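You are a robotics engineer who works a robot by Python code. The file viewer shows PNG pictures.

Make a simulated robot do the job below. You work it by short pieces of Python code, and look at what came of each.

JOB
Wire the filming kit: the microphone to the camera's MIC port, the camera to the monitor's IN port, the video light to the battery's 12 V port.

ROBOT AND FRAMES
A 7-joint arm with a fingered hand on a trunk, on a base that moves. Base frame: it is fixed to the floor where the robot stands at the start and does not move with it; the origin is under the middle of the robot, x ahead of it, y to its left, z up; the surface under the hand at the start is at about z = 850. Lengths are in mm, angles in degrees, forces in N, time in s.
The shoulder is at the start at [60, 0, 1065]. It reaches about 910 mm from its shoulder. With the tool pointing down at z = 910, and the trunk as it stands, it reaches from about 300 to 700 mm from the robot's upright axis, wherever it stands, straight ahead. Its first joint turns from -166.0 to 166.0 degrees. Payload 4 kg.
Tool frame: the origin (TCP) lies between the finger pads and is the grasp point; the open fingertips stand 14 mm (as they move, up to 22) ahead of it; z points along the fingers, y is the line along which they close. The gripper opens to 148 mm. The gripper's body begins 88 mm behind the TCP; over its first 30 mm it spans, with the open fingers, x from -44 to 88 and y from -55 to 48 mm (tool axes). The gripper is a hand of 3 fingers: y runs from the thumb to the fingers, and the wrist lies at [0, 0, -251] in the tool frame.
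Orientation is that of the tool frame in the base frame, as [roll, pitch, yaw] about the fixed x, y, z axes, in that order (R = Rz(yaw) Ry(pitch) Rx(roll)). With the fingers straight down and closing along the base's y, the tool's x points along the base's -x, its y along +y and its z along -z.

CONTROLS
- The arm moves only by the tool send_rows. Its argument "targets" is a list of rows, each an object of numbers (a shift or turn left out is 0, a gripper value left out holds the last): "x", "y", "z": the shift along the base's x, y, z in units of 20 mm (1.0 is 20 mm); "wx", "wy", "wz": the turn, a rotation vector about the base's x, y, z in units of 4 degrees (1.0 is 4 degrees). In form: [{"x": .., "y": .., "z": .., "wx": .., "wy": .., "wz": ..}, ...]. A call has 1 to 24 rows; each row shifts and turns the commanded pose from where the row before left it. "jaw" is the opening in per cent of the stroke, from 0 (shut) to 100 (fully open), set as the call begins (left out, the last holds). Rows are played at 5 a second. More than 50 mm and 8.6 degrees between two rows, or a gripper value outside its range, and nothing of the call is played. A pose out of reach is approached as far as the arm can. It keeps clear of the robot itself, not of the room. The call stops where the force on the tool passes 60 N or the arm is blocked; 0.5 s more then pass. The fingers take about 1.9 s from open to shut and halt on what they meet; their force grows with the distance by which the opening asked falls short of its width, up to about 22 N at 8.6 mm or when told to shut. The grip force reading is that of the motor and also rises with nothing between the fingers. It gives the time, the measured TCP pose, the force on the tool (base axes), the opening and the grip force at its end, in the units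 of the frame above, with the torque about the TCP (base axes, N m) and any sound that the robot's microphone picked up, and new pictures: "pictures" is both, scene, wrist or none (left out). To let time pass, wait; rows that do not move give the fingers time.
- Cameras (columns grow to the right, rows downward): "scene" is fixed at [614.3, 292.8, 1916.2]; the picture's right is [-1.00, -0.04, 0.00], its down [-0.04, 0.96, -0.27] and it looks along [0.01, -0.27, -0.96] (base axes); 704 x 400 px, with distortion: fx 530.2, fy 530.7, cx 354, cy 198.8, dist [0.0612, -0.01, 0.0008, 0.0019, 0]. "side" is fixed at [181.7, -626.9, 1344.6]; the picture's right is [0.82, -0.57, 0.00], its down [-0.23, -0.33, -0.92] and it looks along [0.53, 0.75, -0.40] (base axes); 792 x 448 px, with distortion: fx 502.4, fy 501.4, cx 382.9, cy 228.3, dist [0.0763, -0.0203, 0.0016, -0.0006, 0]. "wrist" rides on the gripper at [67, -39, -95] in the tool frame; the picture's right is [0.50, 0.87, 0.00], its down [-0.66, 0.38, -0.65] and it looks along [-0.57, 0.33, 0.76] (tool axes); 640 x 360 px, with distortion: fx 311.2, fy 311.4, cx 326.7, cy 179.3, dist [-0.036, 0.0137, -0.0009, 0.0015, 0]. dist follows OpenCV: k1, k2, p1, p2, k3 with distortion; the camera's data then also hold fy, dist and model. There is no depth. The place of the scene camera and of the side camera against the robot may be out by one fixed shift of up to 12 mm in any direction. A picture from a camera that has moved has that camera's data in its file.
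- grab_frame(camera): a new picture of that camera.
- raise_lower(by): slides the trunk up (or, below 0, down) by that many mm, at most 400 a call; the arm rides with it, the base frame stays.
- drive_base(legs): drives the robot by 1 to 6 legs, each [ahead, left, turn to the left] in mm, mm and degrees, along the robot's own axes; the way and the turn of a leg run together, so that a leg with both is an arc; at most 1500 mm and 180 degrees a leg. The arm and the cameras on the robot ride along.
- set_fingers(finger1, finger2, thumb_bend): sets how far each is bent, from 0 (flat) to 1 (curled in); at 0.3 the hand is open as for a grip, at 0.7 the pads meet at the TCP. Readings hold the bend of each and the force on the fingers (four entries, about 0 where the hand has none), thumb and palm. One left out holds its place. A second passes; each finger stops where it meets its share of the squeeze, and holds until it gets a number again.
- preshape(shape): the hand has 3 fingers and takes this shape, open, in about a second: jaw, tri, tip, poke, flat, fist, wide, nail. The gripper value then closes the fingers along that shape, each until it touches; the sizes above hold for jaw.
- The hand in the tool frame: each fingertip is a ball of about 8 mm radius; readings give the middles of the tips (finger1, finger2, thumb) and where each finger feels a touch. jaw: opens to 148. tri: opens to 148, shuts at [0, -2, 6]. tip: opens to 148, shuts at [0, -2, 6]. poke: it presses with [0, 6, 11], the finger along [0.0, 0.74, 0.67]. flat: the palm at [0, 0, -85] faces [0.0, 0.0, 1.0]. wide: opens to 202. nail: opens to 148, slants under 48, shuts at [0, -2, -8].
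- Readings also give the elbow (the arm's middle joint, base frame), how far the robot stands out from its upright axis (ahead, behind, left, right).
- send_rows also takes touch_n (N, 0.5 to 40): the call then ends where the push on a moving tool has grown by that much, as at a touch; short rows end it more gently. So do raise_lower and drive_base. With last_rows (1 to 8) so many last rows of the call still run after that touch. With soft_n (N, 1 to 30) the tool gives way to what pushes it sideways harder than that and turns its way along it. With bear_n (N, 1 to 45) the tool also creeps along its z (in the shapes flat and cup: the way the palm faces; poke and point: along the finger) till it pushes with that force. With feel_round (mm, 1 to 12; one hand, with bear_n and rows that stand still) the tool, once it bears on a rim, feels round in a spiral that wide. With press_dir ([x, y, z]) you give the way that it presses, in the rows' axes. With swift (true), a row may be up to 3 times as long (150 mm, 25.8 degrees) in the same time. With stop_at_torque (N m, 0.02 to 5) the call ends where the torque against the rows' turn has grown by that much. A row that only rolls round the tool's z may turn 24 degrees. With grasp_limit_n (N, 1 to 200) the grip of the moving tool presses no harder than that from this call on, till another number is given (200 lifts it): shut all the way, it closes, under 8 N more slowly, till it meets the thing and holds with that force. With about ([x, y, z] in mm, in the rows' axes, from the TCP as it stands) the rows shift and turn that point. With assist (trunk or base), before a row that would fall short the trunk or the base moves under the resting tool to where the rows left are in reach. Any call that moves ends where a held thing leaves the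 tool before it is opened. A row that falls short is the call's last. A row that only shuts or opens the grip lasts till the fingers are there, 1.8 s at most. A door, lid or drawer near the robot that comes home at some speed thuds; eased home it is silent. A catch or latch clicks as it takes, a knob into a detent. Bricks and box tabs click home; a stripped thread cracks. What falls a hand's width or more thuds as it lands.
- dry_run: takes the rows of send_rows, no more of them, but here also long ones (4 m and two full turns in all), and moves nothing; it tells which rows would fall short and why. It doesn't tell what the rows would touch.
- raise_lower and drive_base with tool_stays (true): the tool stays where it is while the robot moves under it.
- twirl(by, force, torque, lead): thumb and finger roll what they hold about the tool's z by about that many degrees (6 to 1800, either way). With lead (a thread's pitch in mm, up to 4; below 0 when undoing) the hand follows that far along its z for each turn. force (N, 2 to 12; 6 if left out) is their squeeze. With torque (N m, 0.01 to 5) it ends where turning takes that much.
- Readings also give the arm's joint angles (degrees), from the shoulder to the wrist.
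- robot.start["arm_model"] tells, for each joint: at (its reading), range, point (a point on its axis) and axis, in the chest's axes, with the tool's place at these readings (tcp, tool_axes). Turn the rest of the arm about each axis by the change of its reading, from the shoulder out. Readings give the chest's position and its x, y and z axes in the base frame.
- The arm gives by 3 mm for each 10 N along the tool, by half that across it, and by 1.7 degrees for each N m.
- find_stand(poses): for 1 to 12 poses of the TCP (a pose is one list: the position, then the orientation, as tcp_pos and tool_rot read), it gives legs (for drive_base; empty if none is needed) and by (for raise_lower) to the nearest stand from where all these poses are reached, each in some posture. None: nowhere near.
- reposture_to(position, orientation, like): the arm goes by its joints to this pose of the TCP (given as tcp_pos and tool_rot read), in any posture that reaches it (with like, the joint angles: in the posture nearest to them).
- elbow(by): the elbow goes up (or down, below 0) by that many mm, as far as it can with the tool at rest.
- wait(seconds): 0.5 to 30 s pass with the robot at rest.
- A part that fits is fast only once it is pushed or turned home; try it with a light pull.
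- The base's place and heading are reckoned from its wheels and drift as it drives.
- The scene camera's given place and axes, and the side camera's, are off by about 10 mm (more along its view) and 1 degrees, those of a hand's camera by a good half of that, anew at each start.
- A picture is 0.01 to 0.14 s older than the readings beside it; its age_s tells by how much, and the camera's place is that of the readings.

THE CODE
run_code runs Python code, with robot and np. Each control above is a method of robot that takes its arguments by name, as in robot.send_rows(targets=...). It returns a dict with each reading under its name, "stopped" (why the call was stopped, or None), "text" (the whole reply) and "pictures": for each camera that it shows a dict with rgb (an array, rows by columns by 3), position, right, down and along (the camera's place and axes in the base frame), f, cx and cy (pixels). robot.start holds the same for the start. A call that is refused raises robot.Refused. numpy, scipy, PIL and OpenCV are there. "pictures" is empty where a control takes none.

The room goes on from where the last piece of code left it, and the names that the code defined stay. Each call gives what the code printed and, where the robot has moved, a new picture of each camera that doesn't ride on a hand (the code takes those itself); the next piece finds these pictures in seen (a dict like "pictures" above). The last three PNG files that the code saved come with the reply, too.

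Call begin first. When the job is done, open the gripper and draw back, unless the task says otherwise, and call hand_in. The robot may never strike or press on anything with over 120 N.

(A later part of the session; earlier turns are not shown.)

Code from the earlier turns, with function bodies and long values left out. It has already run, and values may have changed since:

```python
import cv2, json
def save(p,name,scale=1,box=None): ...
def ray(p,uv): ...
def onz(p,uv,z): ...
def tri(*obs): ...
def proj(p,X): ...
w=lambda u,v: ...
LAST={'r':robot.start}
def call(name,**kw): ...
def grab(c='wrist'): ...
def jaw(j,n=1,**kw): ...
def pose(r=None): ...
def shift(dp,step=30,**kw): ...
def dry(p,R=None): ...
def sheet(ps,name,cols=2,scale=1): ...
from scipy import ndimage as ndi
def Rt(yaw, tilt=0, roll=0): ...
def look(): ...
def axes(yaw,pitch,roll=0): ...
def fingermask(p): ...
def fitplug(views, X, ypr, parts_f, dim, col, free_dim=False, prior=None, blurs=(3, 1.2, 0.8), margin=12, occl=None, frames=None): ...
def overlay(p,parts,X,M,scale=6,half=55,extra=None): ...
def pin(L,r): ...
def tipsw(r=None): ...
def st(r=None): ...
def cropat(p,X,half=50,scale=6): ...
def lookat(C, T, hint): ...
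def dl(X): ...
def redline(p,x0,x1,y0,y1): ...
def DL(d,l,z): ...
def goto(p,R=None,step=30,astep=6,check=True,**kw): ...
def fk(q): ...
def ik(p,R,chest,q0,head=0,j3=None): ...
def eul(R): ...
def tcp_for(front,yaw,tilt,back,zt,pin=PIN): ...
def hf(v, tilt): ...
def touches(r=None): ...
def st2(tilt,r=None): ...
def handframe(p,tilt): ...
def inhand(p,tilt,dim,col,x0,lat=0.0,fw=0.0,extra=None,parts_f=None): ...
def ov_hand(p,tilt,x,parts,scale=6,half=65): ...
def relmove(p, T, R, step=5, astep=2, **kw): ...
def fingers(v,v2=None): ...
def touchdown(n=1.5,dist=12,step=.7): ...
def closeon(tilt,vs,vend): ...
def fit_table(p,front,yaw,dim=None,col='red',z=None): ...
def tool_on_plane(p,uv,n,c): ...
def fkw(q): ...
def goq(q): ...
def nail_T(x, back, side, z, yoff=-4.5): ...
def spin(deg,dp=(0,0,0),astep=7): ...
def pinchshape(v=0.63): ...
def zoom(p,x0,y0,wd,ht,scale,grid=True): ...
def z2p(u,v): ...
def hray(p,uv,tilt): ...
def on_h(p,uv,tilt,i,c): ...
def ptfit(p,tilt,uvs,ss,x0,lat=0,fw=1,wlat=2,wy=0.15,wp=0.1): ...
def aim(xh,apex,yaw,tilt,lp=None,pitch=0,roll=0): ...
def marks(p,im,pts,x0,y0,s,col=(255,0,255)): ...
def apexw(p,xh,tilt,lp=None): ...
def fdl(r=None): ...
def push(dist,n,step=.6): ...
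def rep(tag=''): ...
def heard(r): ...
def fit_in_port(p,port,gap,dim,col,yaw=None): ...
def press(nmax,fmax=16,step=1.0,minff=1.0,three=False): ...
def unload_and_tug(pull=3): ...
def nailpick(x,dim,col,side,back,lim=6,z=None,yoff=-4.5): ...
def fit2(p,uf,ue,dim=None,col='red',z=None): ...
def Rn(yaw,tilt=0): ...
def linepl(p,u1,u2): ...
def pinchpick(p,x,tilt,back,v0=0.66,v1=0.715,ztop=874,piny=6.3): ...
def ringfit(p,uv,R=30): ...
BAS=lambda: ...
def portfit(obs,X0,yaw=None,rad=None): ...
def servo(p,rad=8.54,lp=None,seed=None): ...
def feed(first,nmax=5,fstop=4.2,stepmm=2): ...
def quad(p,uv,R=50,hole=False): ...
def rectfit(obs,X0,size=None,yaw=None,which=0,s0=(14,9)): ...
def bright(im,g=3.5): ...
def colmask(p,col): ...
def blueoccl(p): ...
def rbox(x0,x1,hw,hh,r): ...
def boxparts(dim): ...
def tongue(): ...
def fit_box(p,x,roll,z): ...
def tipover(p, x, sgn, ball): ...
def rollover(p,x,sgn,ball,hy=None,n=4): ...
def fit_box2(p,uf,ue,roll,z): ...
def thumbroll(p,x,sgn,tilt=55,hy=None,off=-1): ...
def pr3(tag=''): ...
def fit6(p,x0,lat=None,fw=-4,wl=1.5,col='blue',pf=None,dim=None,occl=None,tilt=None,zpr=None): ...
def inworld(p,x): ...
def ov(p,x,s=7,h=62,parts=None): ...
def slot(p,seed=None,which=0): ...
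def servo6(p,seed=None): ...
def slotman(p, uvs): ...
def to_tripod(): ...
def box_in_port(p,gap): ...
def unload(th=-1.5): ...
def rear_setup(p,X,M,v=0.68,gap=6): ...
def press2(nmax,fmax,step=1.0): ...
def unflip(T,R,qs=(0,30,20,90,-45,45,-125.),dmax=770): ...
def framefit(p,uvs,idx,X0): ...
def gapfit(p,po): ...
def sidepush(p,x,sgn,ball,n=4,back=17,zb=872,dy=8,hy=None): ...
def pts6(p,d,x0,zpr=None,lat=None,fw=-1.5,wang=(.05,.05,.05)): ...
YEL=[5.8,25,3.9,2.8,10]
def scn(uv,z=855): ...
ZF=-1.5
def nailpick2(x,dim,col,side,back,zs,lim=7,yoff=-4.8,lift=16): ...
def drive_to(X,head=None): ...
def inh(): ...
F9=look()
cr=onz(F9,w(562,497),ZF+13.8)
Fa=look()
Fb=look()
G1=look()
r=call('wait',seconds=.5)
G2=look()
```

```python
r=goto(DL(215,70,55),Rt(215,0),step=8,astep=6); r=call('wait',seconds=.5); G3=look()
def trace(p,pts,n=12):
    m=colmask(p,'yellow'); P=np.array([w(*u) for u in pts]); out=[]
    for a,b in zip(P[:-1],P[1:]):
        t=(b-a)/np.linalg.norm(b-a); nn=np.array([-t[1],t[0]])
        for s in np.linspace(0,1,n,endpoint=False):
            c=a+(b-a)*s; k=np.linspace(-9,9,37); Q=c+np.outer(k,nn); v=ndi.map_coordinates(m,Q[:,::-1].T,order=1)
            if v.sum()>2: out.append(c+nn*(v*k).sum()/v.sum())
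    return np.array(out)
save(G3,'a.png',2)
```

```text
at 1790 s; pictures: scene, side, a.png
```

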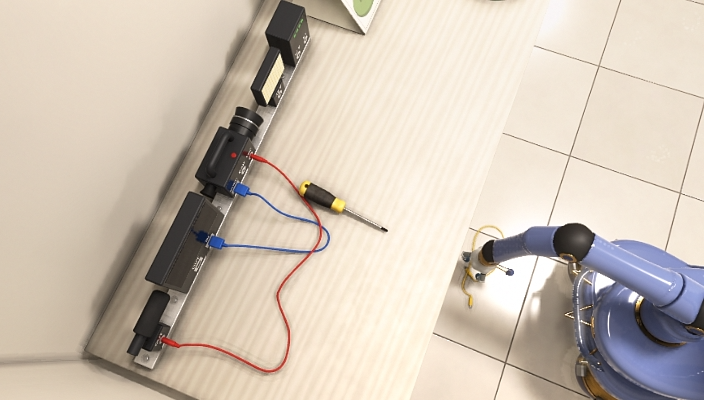

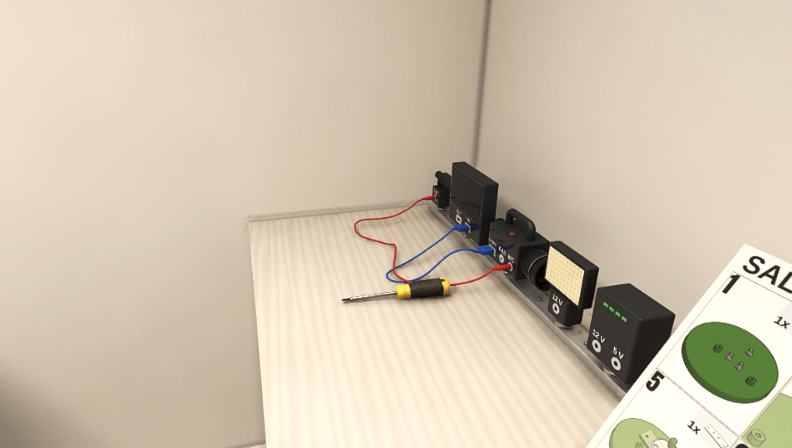

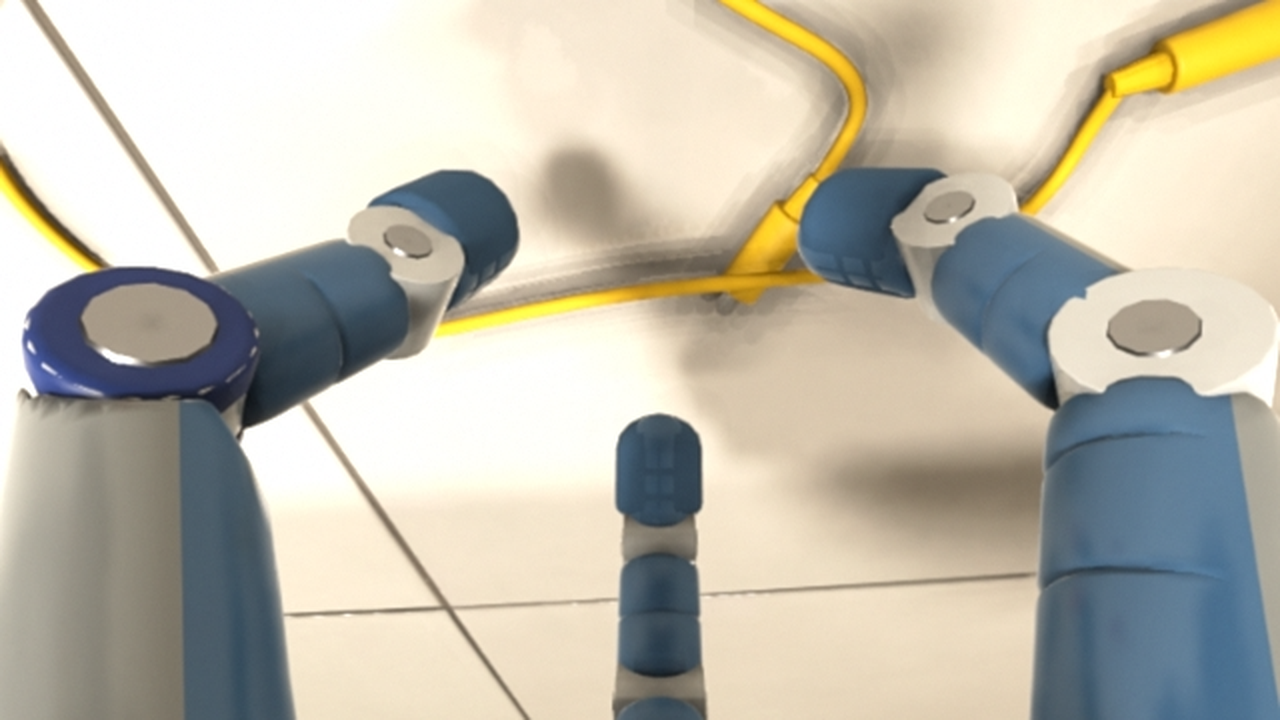

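```python
L2=trace(G2,[(470,57),(520,92),(570,147),(618,207)],20); L2=np.r_[L2,trace(G2,[(680,280),(730,325),(800,377),(870,416),(920,447)],20)]
L3=trace(G3,[(450,327),(560,305),(660,290),(712,285)],5); L1=trace(G1,[(595,243),(660,221),(730,190),(780,157)],3)
R2=[ray(G2,u) for u in L2]
xa=fit_table(G2,onz(G2,w(700,238),4.3),-50,YEL,'yellow',4.3); print('A',xa,dl(xa[:3]))
cur=[]
for P,L in ((G3,L3),(G1,L1)):
    for u in L:
        o,d=ray(P,u); e=[abs(np.cross(d,d6)@(o-o6))/np.linalg.norm(np.cross(d,d6)) for o6,d6 in R2]
        j=int(np.argmin(e)); X=tri((P,u),(G2,L2[j]))[0]; cur.append(X); print(round(e[j],1),X,'dist from A axis',round((X-xa[:3])@axes(xa[3],0)[:,1],1))
```

```text
A [254.4   2.2   4.4 -54.8  -1.2] [239.1  87.    4.4]
0.3 [230.2 -76.4   6.7] dist from A axis -65.1
0.6 [231.  -68.7   7.3] dist from A axis -60.0
0.2 [231.9 -61.8   8.1] dist from A axis -55.2
0.3 [232.9 -55.2   8.7] dist from A axis -50.7
0.4 [233.8 -48.2   9.1] dist from A axis -45.9
0.2 [234.8 -41.9   9.7] dist from A axis -41.4
0.6 [235.8 -36.1   9.8] dist from A axis -37.3
0.2 [237.  -31.   10.5] dist from A axis -33.3
0.0 [238.1 -25.5  10.5] dist from A axis -29.3
0.2 [239.4 -20.2  10.6] dist from A axis -25.2
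0.1 [240.8 -15.2  10.9] dist from A axis -21.1
0.2 [241.7 -12.5  10.7] dist from A axis -18.8
0.3 [242.4 -10.1  11.1] dist from A axis -16.9
0.1 [243.2  -7.4  11. ] dist from A axis -14.6
0.2 [244.1  -4.7  10.9] dist from A axis -12.3
5.6 [253.6  22.9   9.4] dist from A axis 11.3
0.2 [255.   25.6   9.7] dist from A axis 14.0
0.1 [257.2  30.4   8.7] dist from A axis 18.6
0.4 [259.2  35.3   8.1] dist from A axis 23.1
0.2 [261.6  41.1   7.2] dist from A axis 28.3
0.4 [263.5  46.5   6.4] dist from A axis 33.0
0.2 [265.1  52.2   5.4] dist from A axis 37.6
0.0 [266.1  56.7   4.5] dist from A axis 41.1
0.2 [266.7  61.    3.6] dist from A axis 44.0
at 1790 s; pictures: none, as the robot has not moved
```

```python
r=shift([0,0,20],step=10); r=call('preshape',shape='jaw'); r=jaw(15,6,grasp_limit_n=200); print(r['fingertips'])
Gc=np.array([236.6,-33,10.3]); R=Rt(167,0); T=Gc-R@[0,-3,0]; T[2]=32
r=goto(T+[0,0,20],R,step=8,astep=5); r=goto(T,step=5); r=call('wait',seconds=.5); p=look(); print(p['tcpc'],T,r['joint angles'])
im=p['rgb'].copy()
for X in cur:
    u=proj(p,X)[0]; cv2.circle(im,(int(round(u[0])),int(round(u[1]))),1,(255,0,255),-1)
save(im,'a.png',2)
```

```text
[[16.3, 8.8, 5.1], [-15.8, 10.1, 4.0], [-0.7, -18.3, 6.2]]
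[240.5 -35.2  31.4] [239.5 -33.7  32. ] [24.9, 84.1, 1.0, 75.5, -2.6, 20.6, -9.0]
at 1799 s; pictures: scene, side, a.png
```

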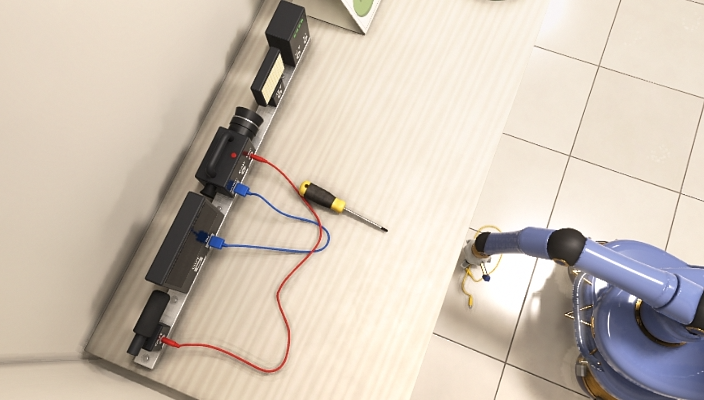

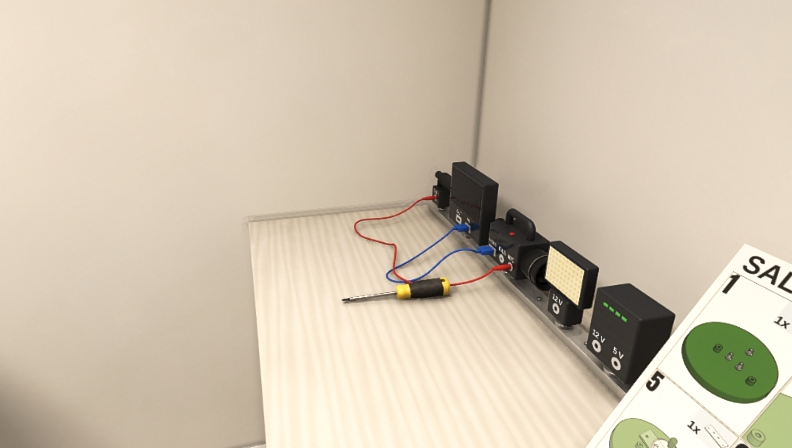

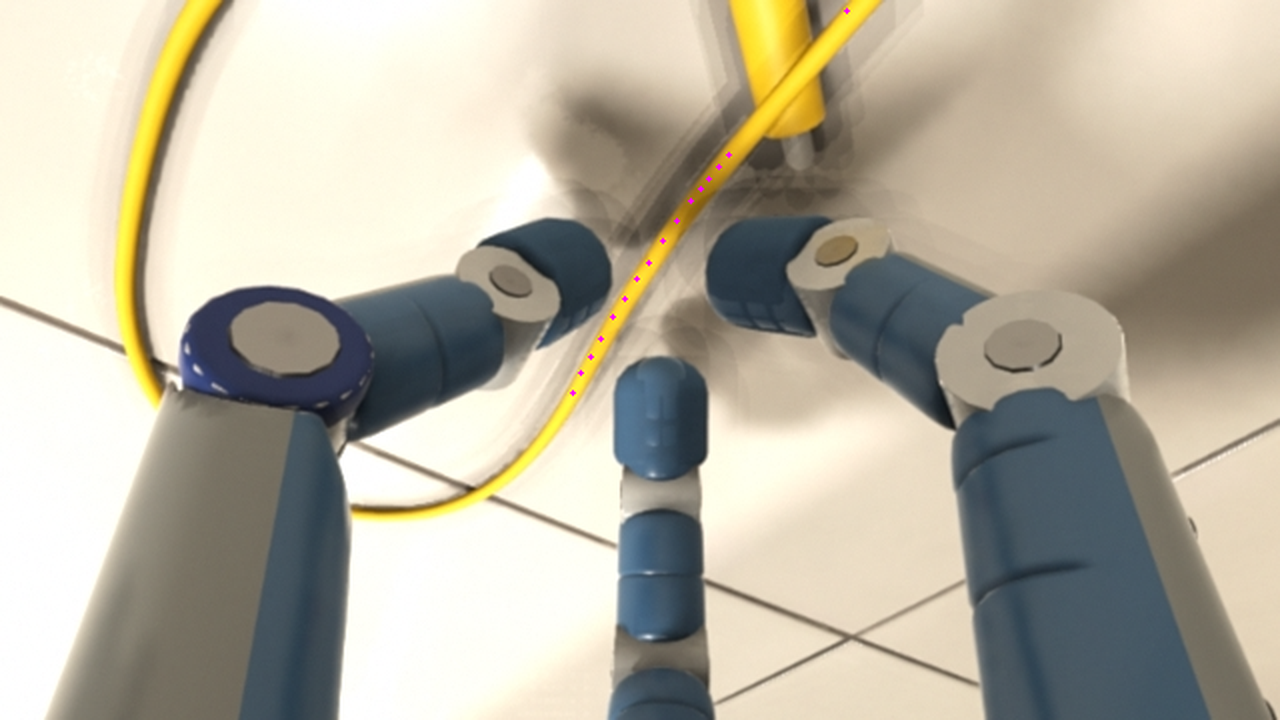

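```python
T[2]=18; r=relmove(p,T,R,step=3); r=touchdown(1.5,12,.5); st()
r=shift([0,0,0.7]); pa=look()
r=jaw(0,8); r=call('wait',seconds=1); st(); print(r['fingertips'],r['width'],r['grip_force']); pb=look()
r=shift([0,0,40],step=4); r=call('wait',seconds=1); st(); pc=look()
sheet([cropat(q,q['tcpc'],90,2.8) for q in (pa,pb,pc)],'a.png',3)
```

```text
t 1803.1 tcp [238.2, -32.5, 15.3] F [0.2, 0.3, 1.1] T [-0.02, 0.02, 0.0] ff [0.0, 0.3, 0.0, 0.0, 0.8, 0.0] tips [[16.3, 8.8, 5.1], [-15.8, 10.1, 4.0]] bend [0.65, 0.64, 0.63] stopped in row 10: the force on the tool changed by as much as was asked; the commanded pose now lies on the row's line, as far along as the tool got
   > touch: [-, -, [-1.2, -21.7, 14.8]]
t 1807.0 tcp [240.0, -34.0, 15.2] F [0.4, 0.49, 0.86] T [0.04, 0.01, -0.02] ff [0.0, 0.0, 0.1, 0.0, 0.1, 0.1] tips [[6.8, 5.2, 6.6], [-3.9, 4.1, 5.8]] bend [0.7, 0.71, 0.7] 
[[6.8, 5.2, 6.6], [-3.9, 4.1, 5.8], [-0.6, -1.8, 4.7]] 0.0 22.2
t 1810.3 tcp [238.8, -34.0, 55.7] F [-0.1, 0.25, -0.13] T [0.0, 0.01, 0.03] ff [0.0, 0.1, 0.0, 0.1, 0.0, 0.0] tips [[4.3, 4.6, 6.3], [-3.9, 4.1, 5.8]] bend [0.7, 0.71, 0.7] 
crop origin 238 82 scale 2.8
crop origin 238 82 scale 2.8
crop origin 238 82 scale 2.8
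at 1810 s; pictures: scene, side, a.png
```

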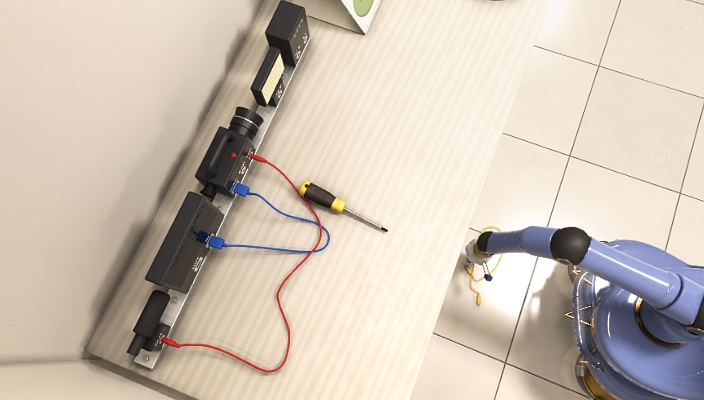

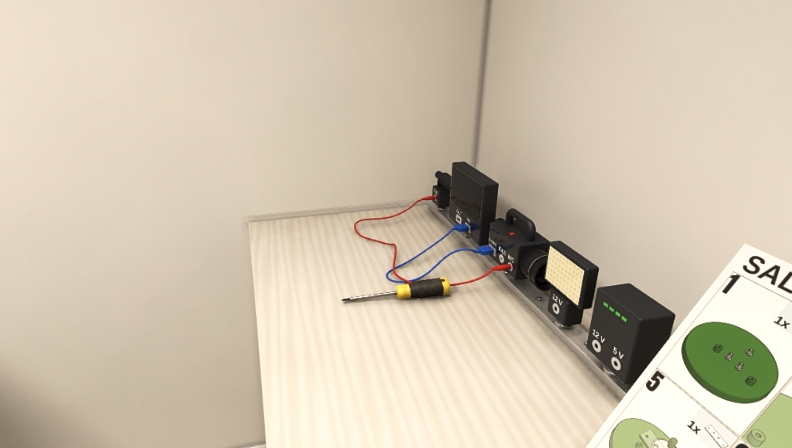

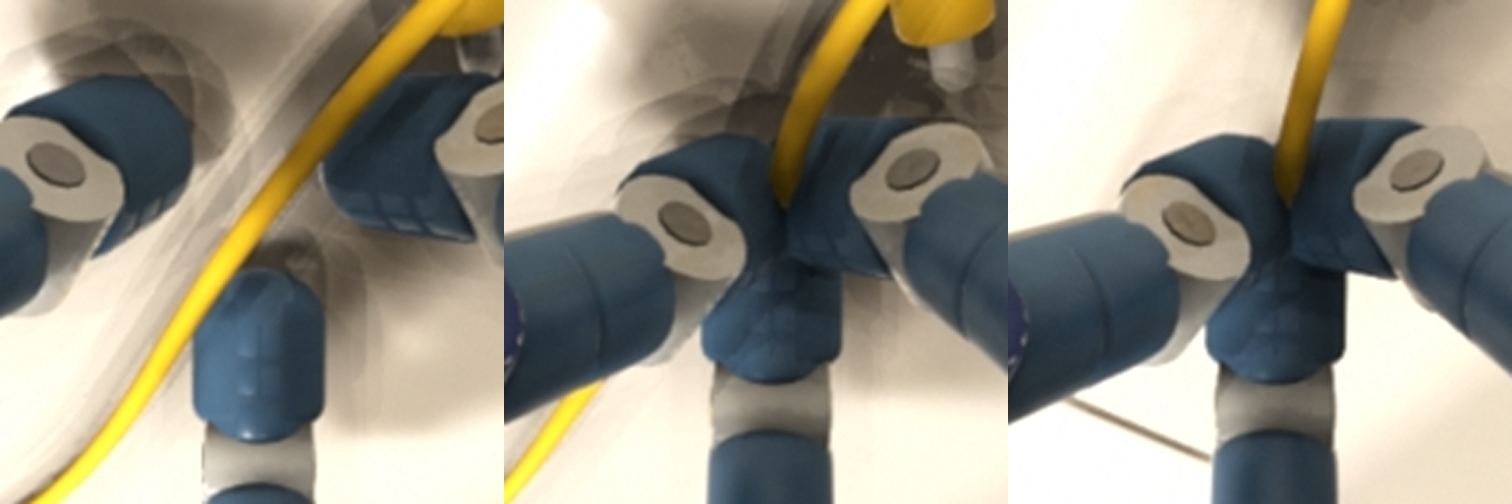

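```python
for uv in [(337,153),(338,140),(342,120),(350,90)]:
    print(uv,[tool_on_plane(pc,uv,[0,1,0],y) for y in (-2,-4,-6)])
ZX,ZY,ZS=280,100,8
im=zoom(pc,ZX,ZY,120,110,ZS)
for t in LAST['r']['fingertips']:
    u=(proj(pc,pc['tcpc']+pc['Rc']@np.array(t))[0]-[ZX,ZY]+.5)*ZS; cv2.circle(im,(int(u[0]),int(u[1])),4,(255,0,255),-1)
save(im,'a.png'); save(pc,'b.png',2)
```

```text
(337, 153) [array([ 9.2, -2. ,  0.2]), array([12.4, -4. , -4.9]), array([ 15.6,  -6. , -10. ])]
(338, 140) [array([10.1, -2. ,  7.1]), array([13.2, -4. ,  1.7]), array([16.4, -6. , -3.8])]
(342, 120) [array([13.4, -2. , 16.6]), array([16.3, -4. , 10.6]), array([19.3, -6. ,  4.6])]
(350, 90) [array([20.3, -2. , 30.1]), array([22.8, -4. , 23.3]), array([25.4, -6. , 16.6])]
at 1810 s; pictures: a.png, b.png
```

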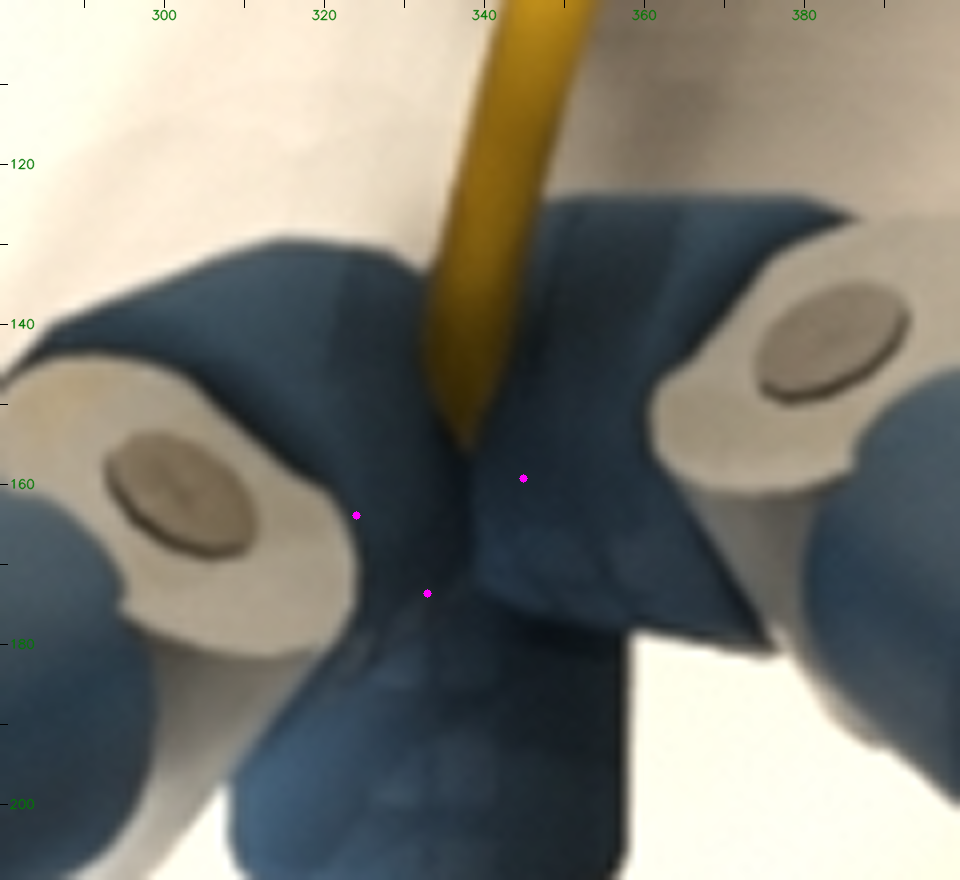

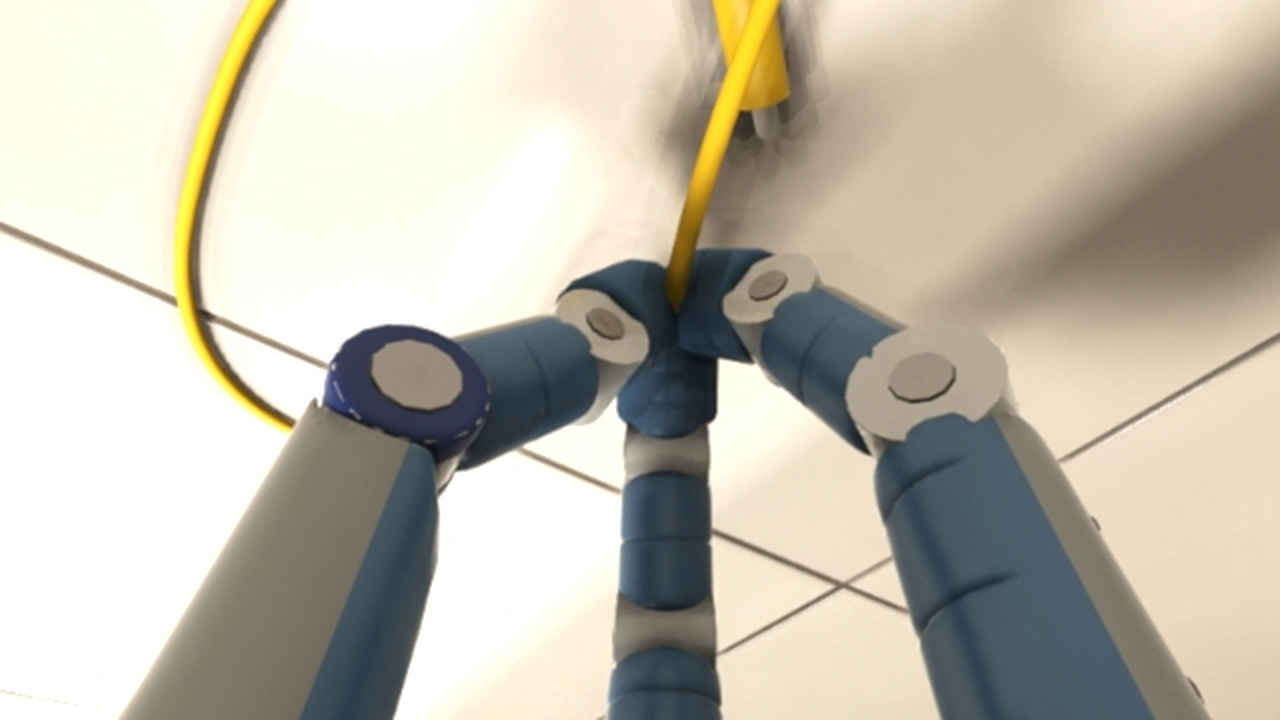

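```python
ims=[]
for z_ in (150,280,420):
    r=goto(DL(195,30,z_),step=8); r=call('wait',seconds=2); q=look(); ims.append(zoom(q,250,60,180,160,2.6)); print(z_,r['mean force'],r['fingertips'],r.get('heard'))
sheet(ims,'a.png',3); save(q,'b.png',1.5)
```

```text
150 [-0.01, 0.18, 0.01] [[4.3, 4.6, 6.3], [-3.9, 4.1, 5.8], [-0.6, -1.8, 4.7]] None
280 [0.01, 0.1, -0.16] [[4.3, 4.6, 6.3], [-4.1, 4.4, 5.8], [-0.6, -1.8, 4.7]] None
420 [0.01, 0.09, -0.18] [[6.0, 6.3, 6.4], [-4.1, 4.4, 5.8], [-0.6, -1.8, 4.7]] None
at 1827 s; pictures: scene, side, a.png, b.png
```

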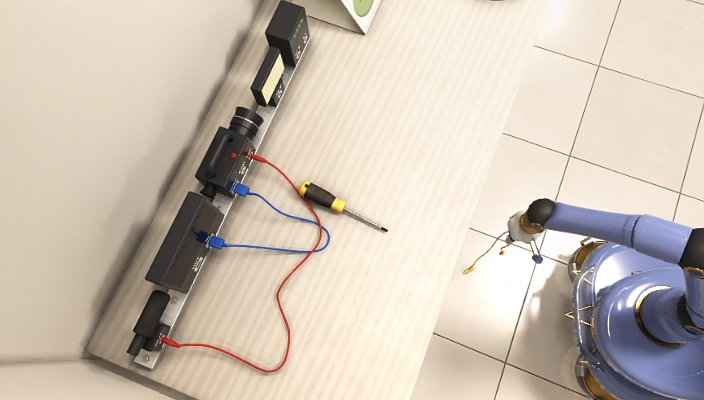

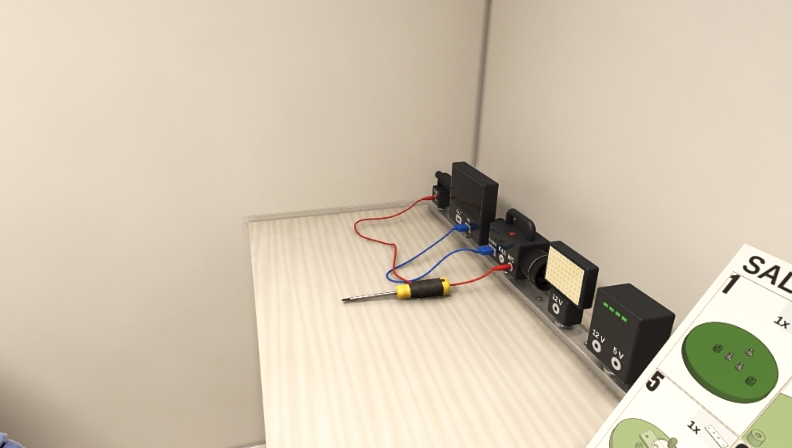

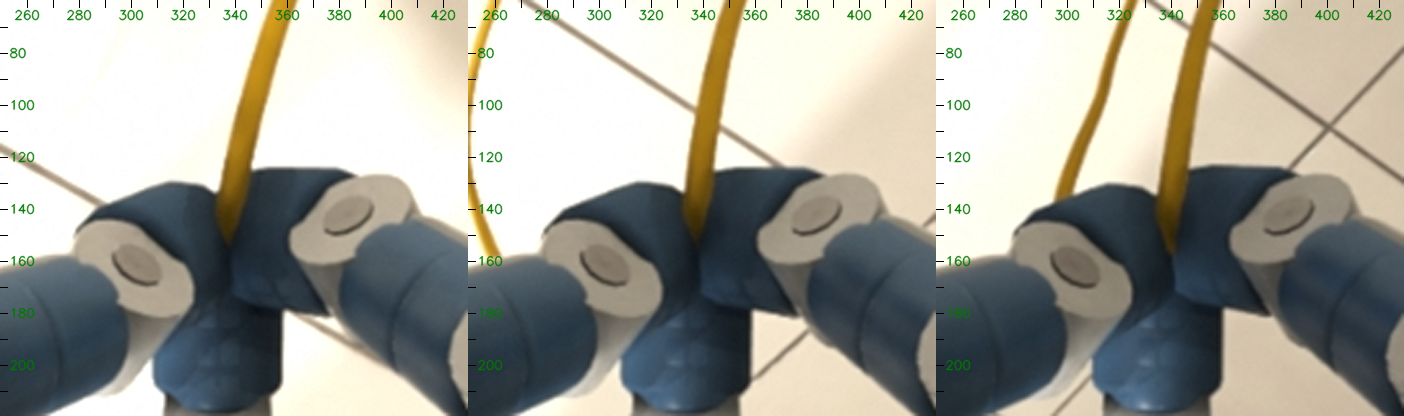

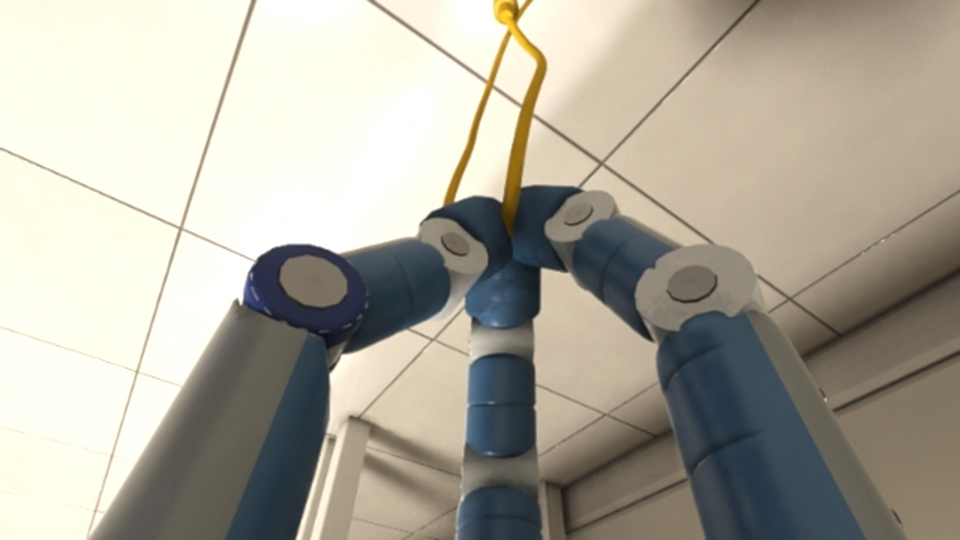

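```python
ims=[]
r=goto(DL(190,30,600),step=7); r=call('wait',seconds=5); q=look(); ims.append(zoom(q,250,60,180,160,2.6)); print(r['mean force'],r['fingertips'],r.get('heard'),r['trunk travel left (down, up)'])
r=call('raise_lower',by=300); r=call('wait',seconds=1); q=look(); ims.append(zoom(q,250,60,180,160,2.6)); print(r['tcp_pos'],r['mean force'],r['fingertips'],r.get('heard'))
r=call('raise_lower',by=260); r=call('wait',seconds=1); q=look(); ims.append(zoom(q,250,60,180,160,2.6)); print(r['tcp_pos'],r['mean force'],r['fingertips'],r.get('heard'),r['trunk travel left (down, up)'],r['joint angles'])
sheet(ims,'a.png',3)
print(dry(DL(230,-30,1440),Rt(155,-50)))
```

```text
[0.06, 0.07, -0.43] [[5.6, 6.1, 7.6], [-4.1, 4.4, 5.8], [-0.6, -1.8, 4.7]] None [-10.0, 580.0]
[190.0, -36.0, 901.4] [-0.02, -0.03, -0.6] [[5.6, 6.1, 7.6], [-4.1, 4.4, 5.8], [-0.6, -1.8, 4.7]] None
[189.8, -34.3, 1160.4] [-0.11, -0.01, -0.41] [[5.6, 6.1, 7.6], [-4.1, 4.4, 5.8], [-0.6, -1.8, 4.7]] None [-570.0, 20.0] [29.5, 13.9, 3.3, 89.3, -0.9, 76.7, -12.3]
every row is in reach
fingertips at the last pose, as now bent (base frame): [[218.0, -104.0, 1441.0], [212.0, -113.0, 1441.0], [209.0, -107.0, 1436.0]]
at 1850 s; pictures: scene, side, a.png
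```

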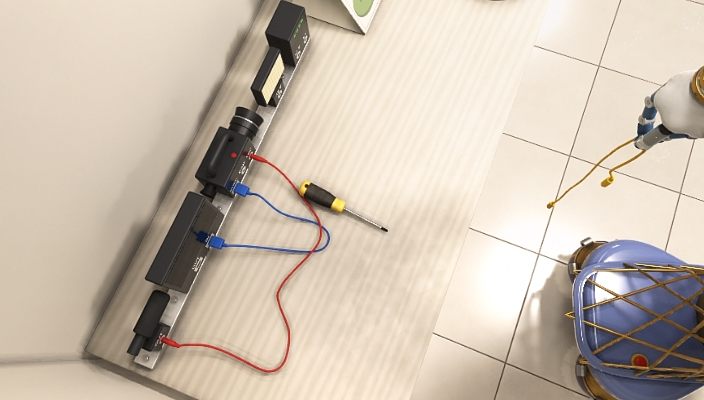

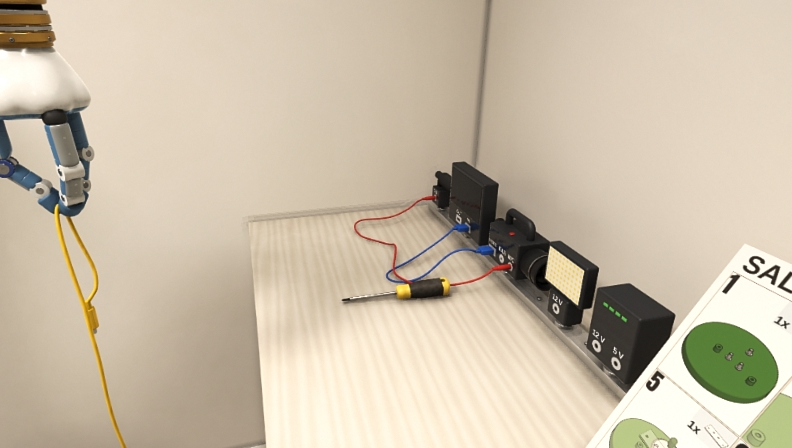

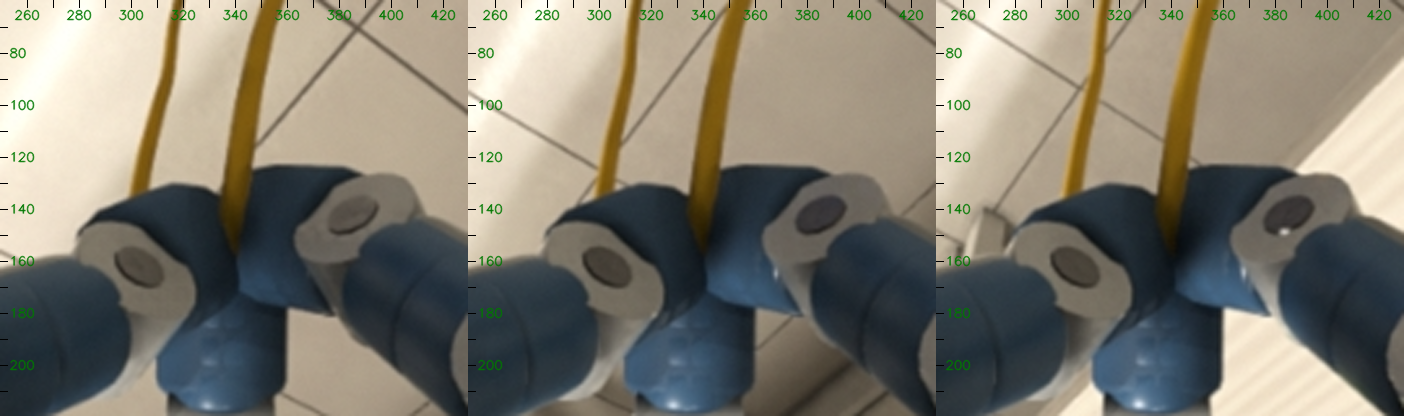

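```python
r=goto(DL(200,110,1440),Rt(180,-50),step=7,astep=1.5); r=call('wait',seconds=1); print(r['joint angles'],r['mean force'],r['fingertips'],r.get('heard'))
q=look(); ims=[zoom(q,250,60,180,160,2.6)]
r=drive_to(DL(-300,-90,0)); r=call('wait',seconds=1)
r=goto(DL(190,100,1440),Rt(190,-50),step=7,astep=1.5)
r=drive_to(DL(-300,-235,0)); r=call('wait',seconds=3); print(r['joint angles'],r['mean force'],r['fingertips'],r.get('heard'))
q=look(); ims.append(zoom(q,250,60,180,160,2.6)); sheet(ims,'a.png',2)
```

```text
[28.1, -11.1, -0.2, 82.9, 23.3, 63.8, -29.6] [0.48, 0.01, -0.27] [[5.1, 5.8, 7.8], [-4.1, 4.4, 5.8], [-0.4, -2.5, 3.3]] None
base None [-311.4, 16.4, 0.7] [-299.   -88.5] tcp [ 200.9  -44.4 1443.1]
base None [-363.9, -123.8, 0.7] [-301.7 -238.2] tcp [ 188.5  -48.6 1439.4]
[21.0, -10.0, 12.8, 82.4, 17.3, 59.6, -19.0] [-0.03, -0.1, -0.28] [[5.1, 5.8, 7.8], [-4.1, 4.4, 5.8], [-0.4, -2.5, 3.3]] None
at 1874 s; pictures: scene, side, a.png
```

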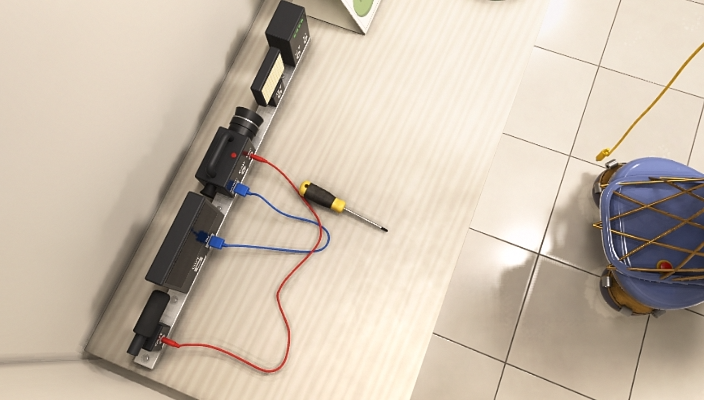

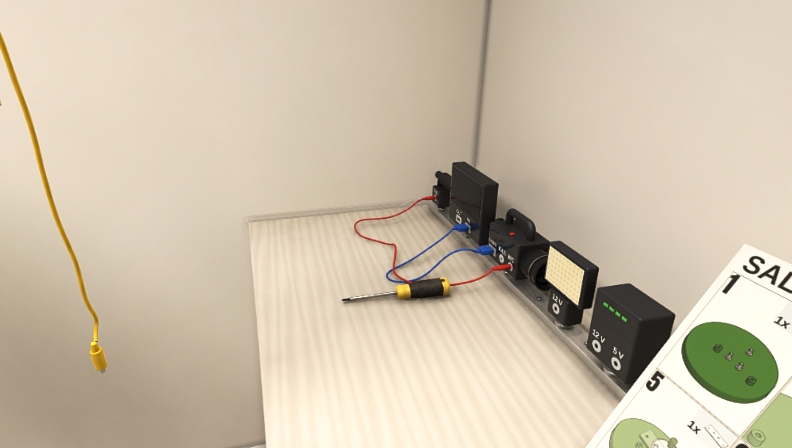

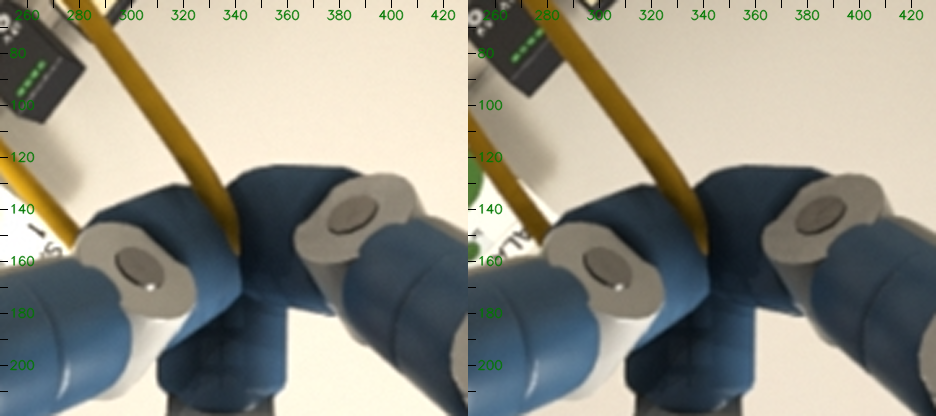

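```python
X,e=tri((seen['scene'],(597,160)),(seen['side'],(103,373))); print(dl(X),e)
assert X[2]>880
r=drive_to(DL(-100,-235,0)); r=call('wait',seconds=1)
r=drive_to(DL(68,-235,0)); r=call('wait',seconds=4); print(r['joint angles'],r['mean force'],r['fingertips'],r.get('heard'))
```

```text
[194.7   1.3 969. ] [8.3 8.3]
base None [-173.4, -184.7, 0.7] [-101.8 -232. ] tcp [ 388.7  -43.  1439.2]
base None [-14.3, -244.1, 0.8] [  68.  -234.9] tcp [ 559.6  -45.3 1438.8]
[21.0, -10.0, 12.8, 82.4, 17.3, 59.6, -19.0] [0.02, -0.07, -0.5] [[5.1, 5.8, 7.8], [-4.1, 4.4, 5.8], [-0.4, -2.5, 3.3]] None
at 1886 s; pictures: scene, side
```

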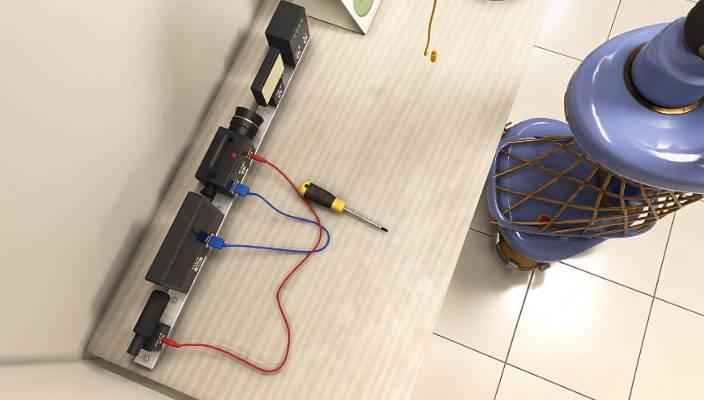

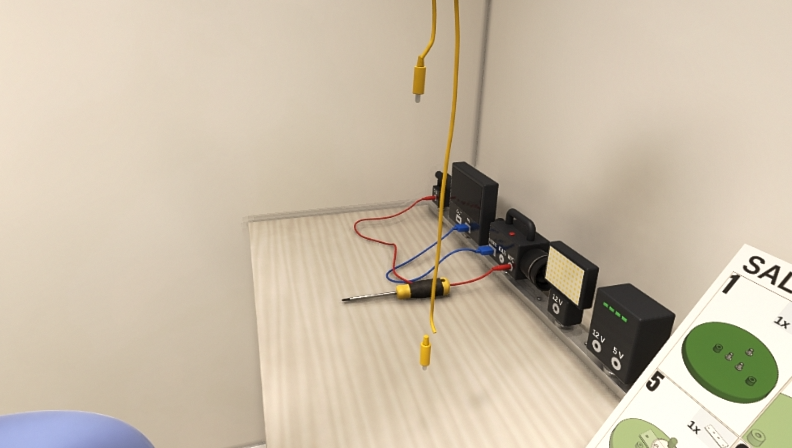

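```python
ims=[]
for i in range(6):
    r=call('wait',seconds=.5); s=grab('side'); ims.append(zoom(s,380,290,110,100,3,False))
sheet(ims,'a.png',3)
```

```text
at 1892 s; pictures: scene, side, a.png
```

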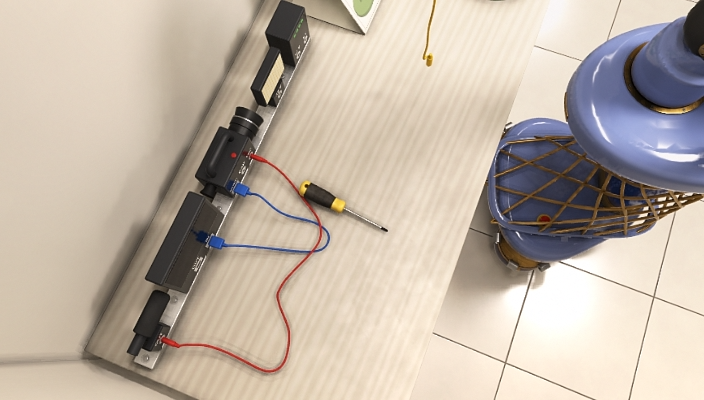

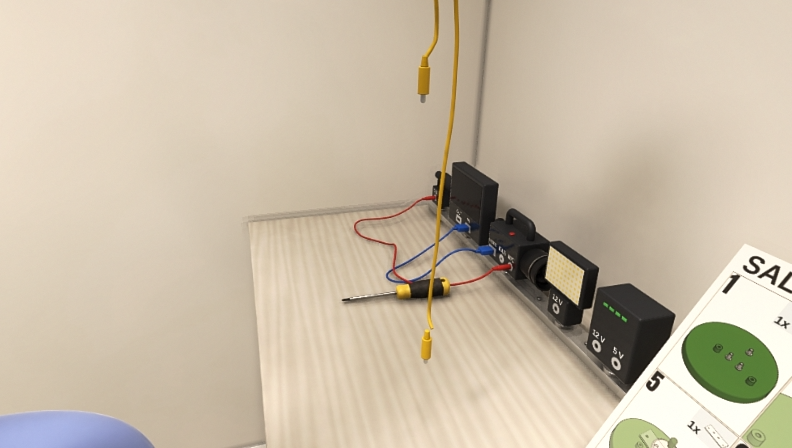

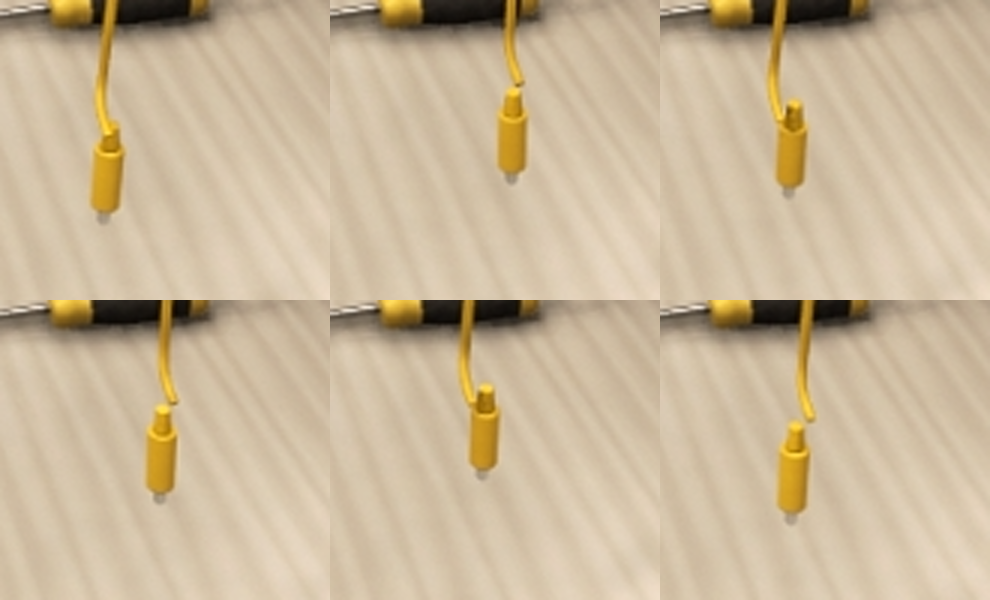

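```python
X,e=tri((seen['scene'],(429,64)),(seen['side'],(426,362))); print(dl(X),e,dl(pose()[0]))
Lh=pose()[0][2]-X[2]; print(Lh)
r=goto(DL(700,-45,850+Lh+45),Rt(178,-50),step=5,astep=1.5); r=call('wait',seconds=3); print(r['joint angles'])
```

```text
[550.4 -79.9 965. ] [6.6 6.6] [ 559.5  -45.3 1438.8]
473.8129263953605
[17.7, 9.2, 15.5, 74.8, -2.4, 46.4, 0.0]
at 1906 s; pictures: scene, side
```

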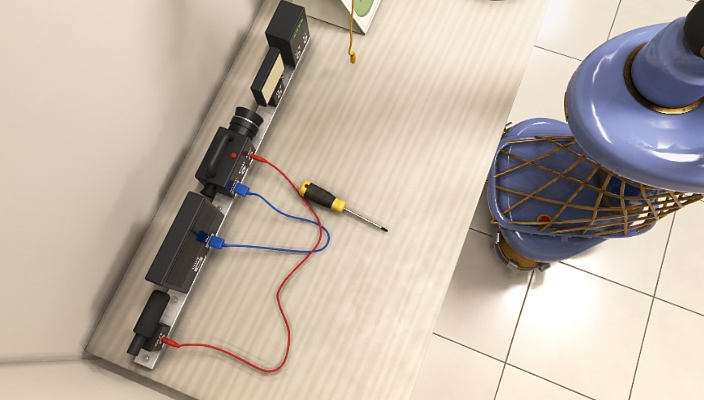

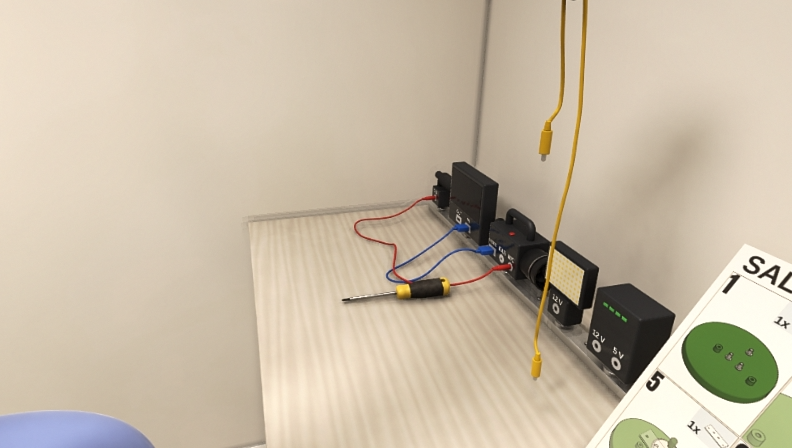

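```python
X,e=tri((seen['scene'],(353,63)),(seen['side'],(535,380))); print(dl(X),e,dl(pose()[0]))
h=X[2]-851
P=dl(pose()[0])
r=goto(DL(P[0]+25,P[1]+25,P[2]-h+6),step=3); r=call('wait',seconds=2); P=dl(pose()[0]); S_=[grab('side')]
r=goto(DL(P[0]-12,P[1],P[2]-10),step=2); r=goto(DL(P[0]-60,P[1],P[2]-45),step=4); r=call('wait',seconds=1); S_.append(grab('side'))
r=goto(DL(P[0]-150,P[1],P[2]-130),Rt(180,-35),step=6,astep=1.5); r=call('wait',seconds=1); S_.append(grab('side'))
sheet([s['rgb'][60:448,380:700] for s in S_],'a.png',3,1.4); print(dl(pose()[0]),r['joint angles'])
```

```text
[708.4 -66.1 892.9] [7.8 7.8] [ 698.7  -47.7 1368.2]
[ 571.9  -22.1 1203.7] [11.6, -2.2, 16.0, 109.4, -4.2, 38.0, 8.2]
at 1927 s; pictures: scene, side, a.png
```

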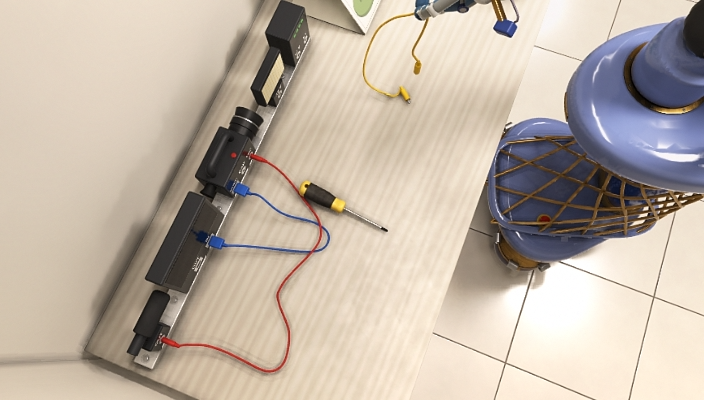

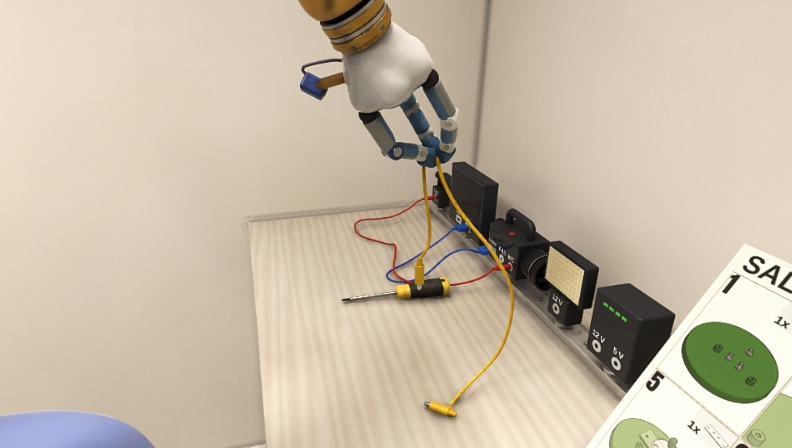

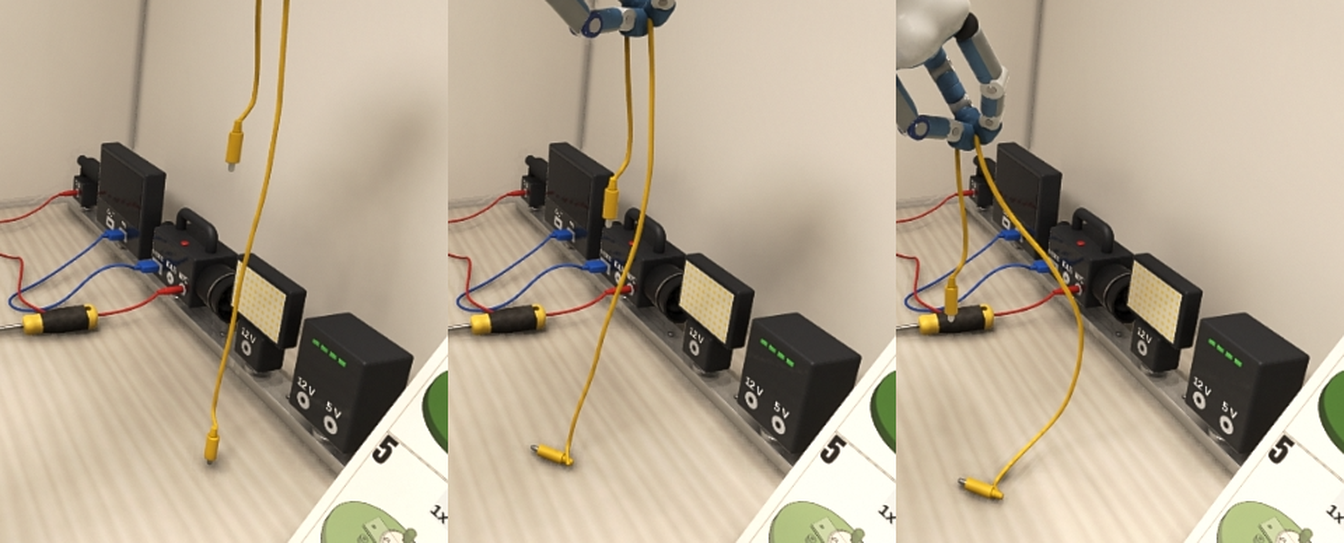

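```python
r=goto(DL(600,-40,1340),Rt(180,-45),step=6,astep=1.5); r=goto(DL(600,-225,1340),Rt(165,-45),step=6,astep=1.5); r=call('wait',seconds=2); S_=[grab('side')]
r=goto(DL(600,-225,1300),step=4); r=goto(DL(600,-130,1275),step=5); r=call('wait',seconds=1); S_.append(grab('side'))
sheet(S_,'a.png',2,1)
```

```text
at 1949 s; pictures: scene, side, a.png
```

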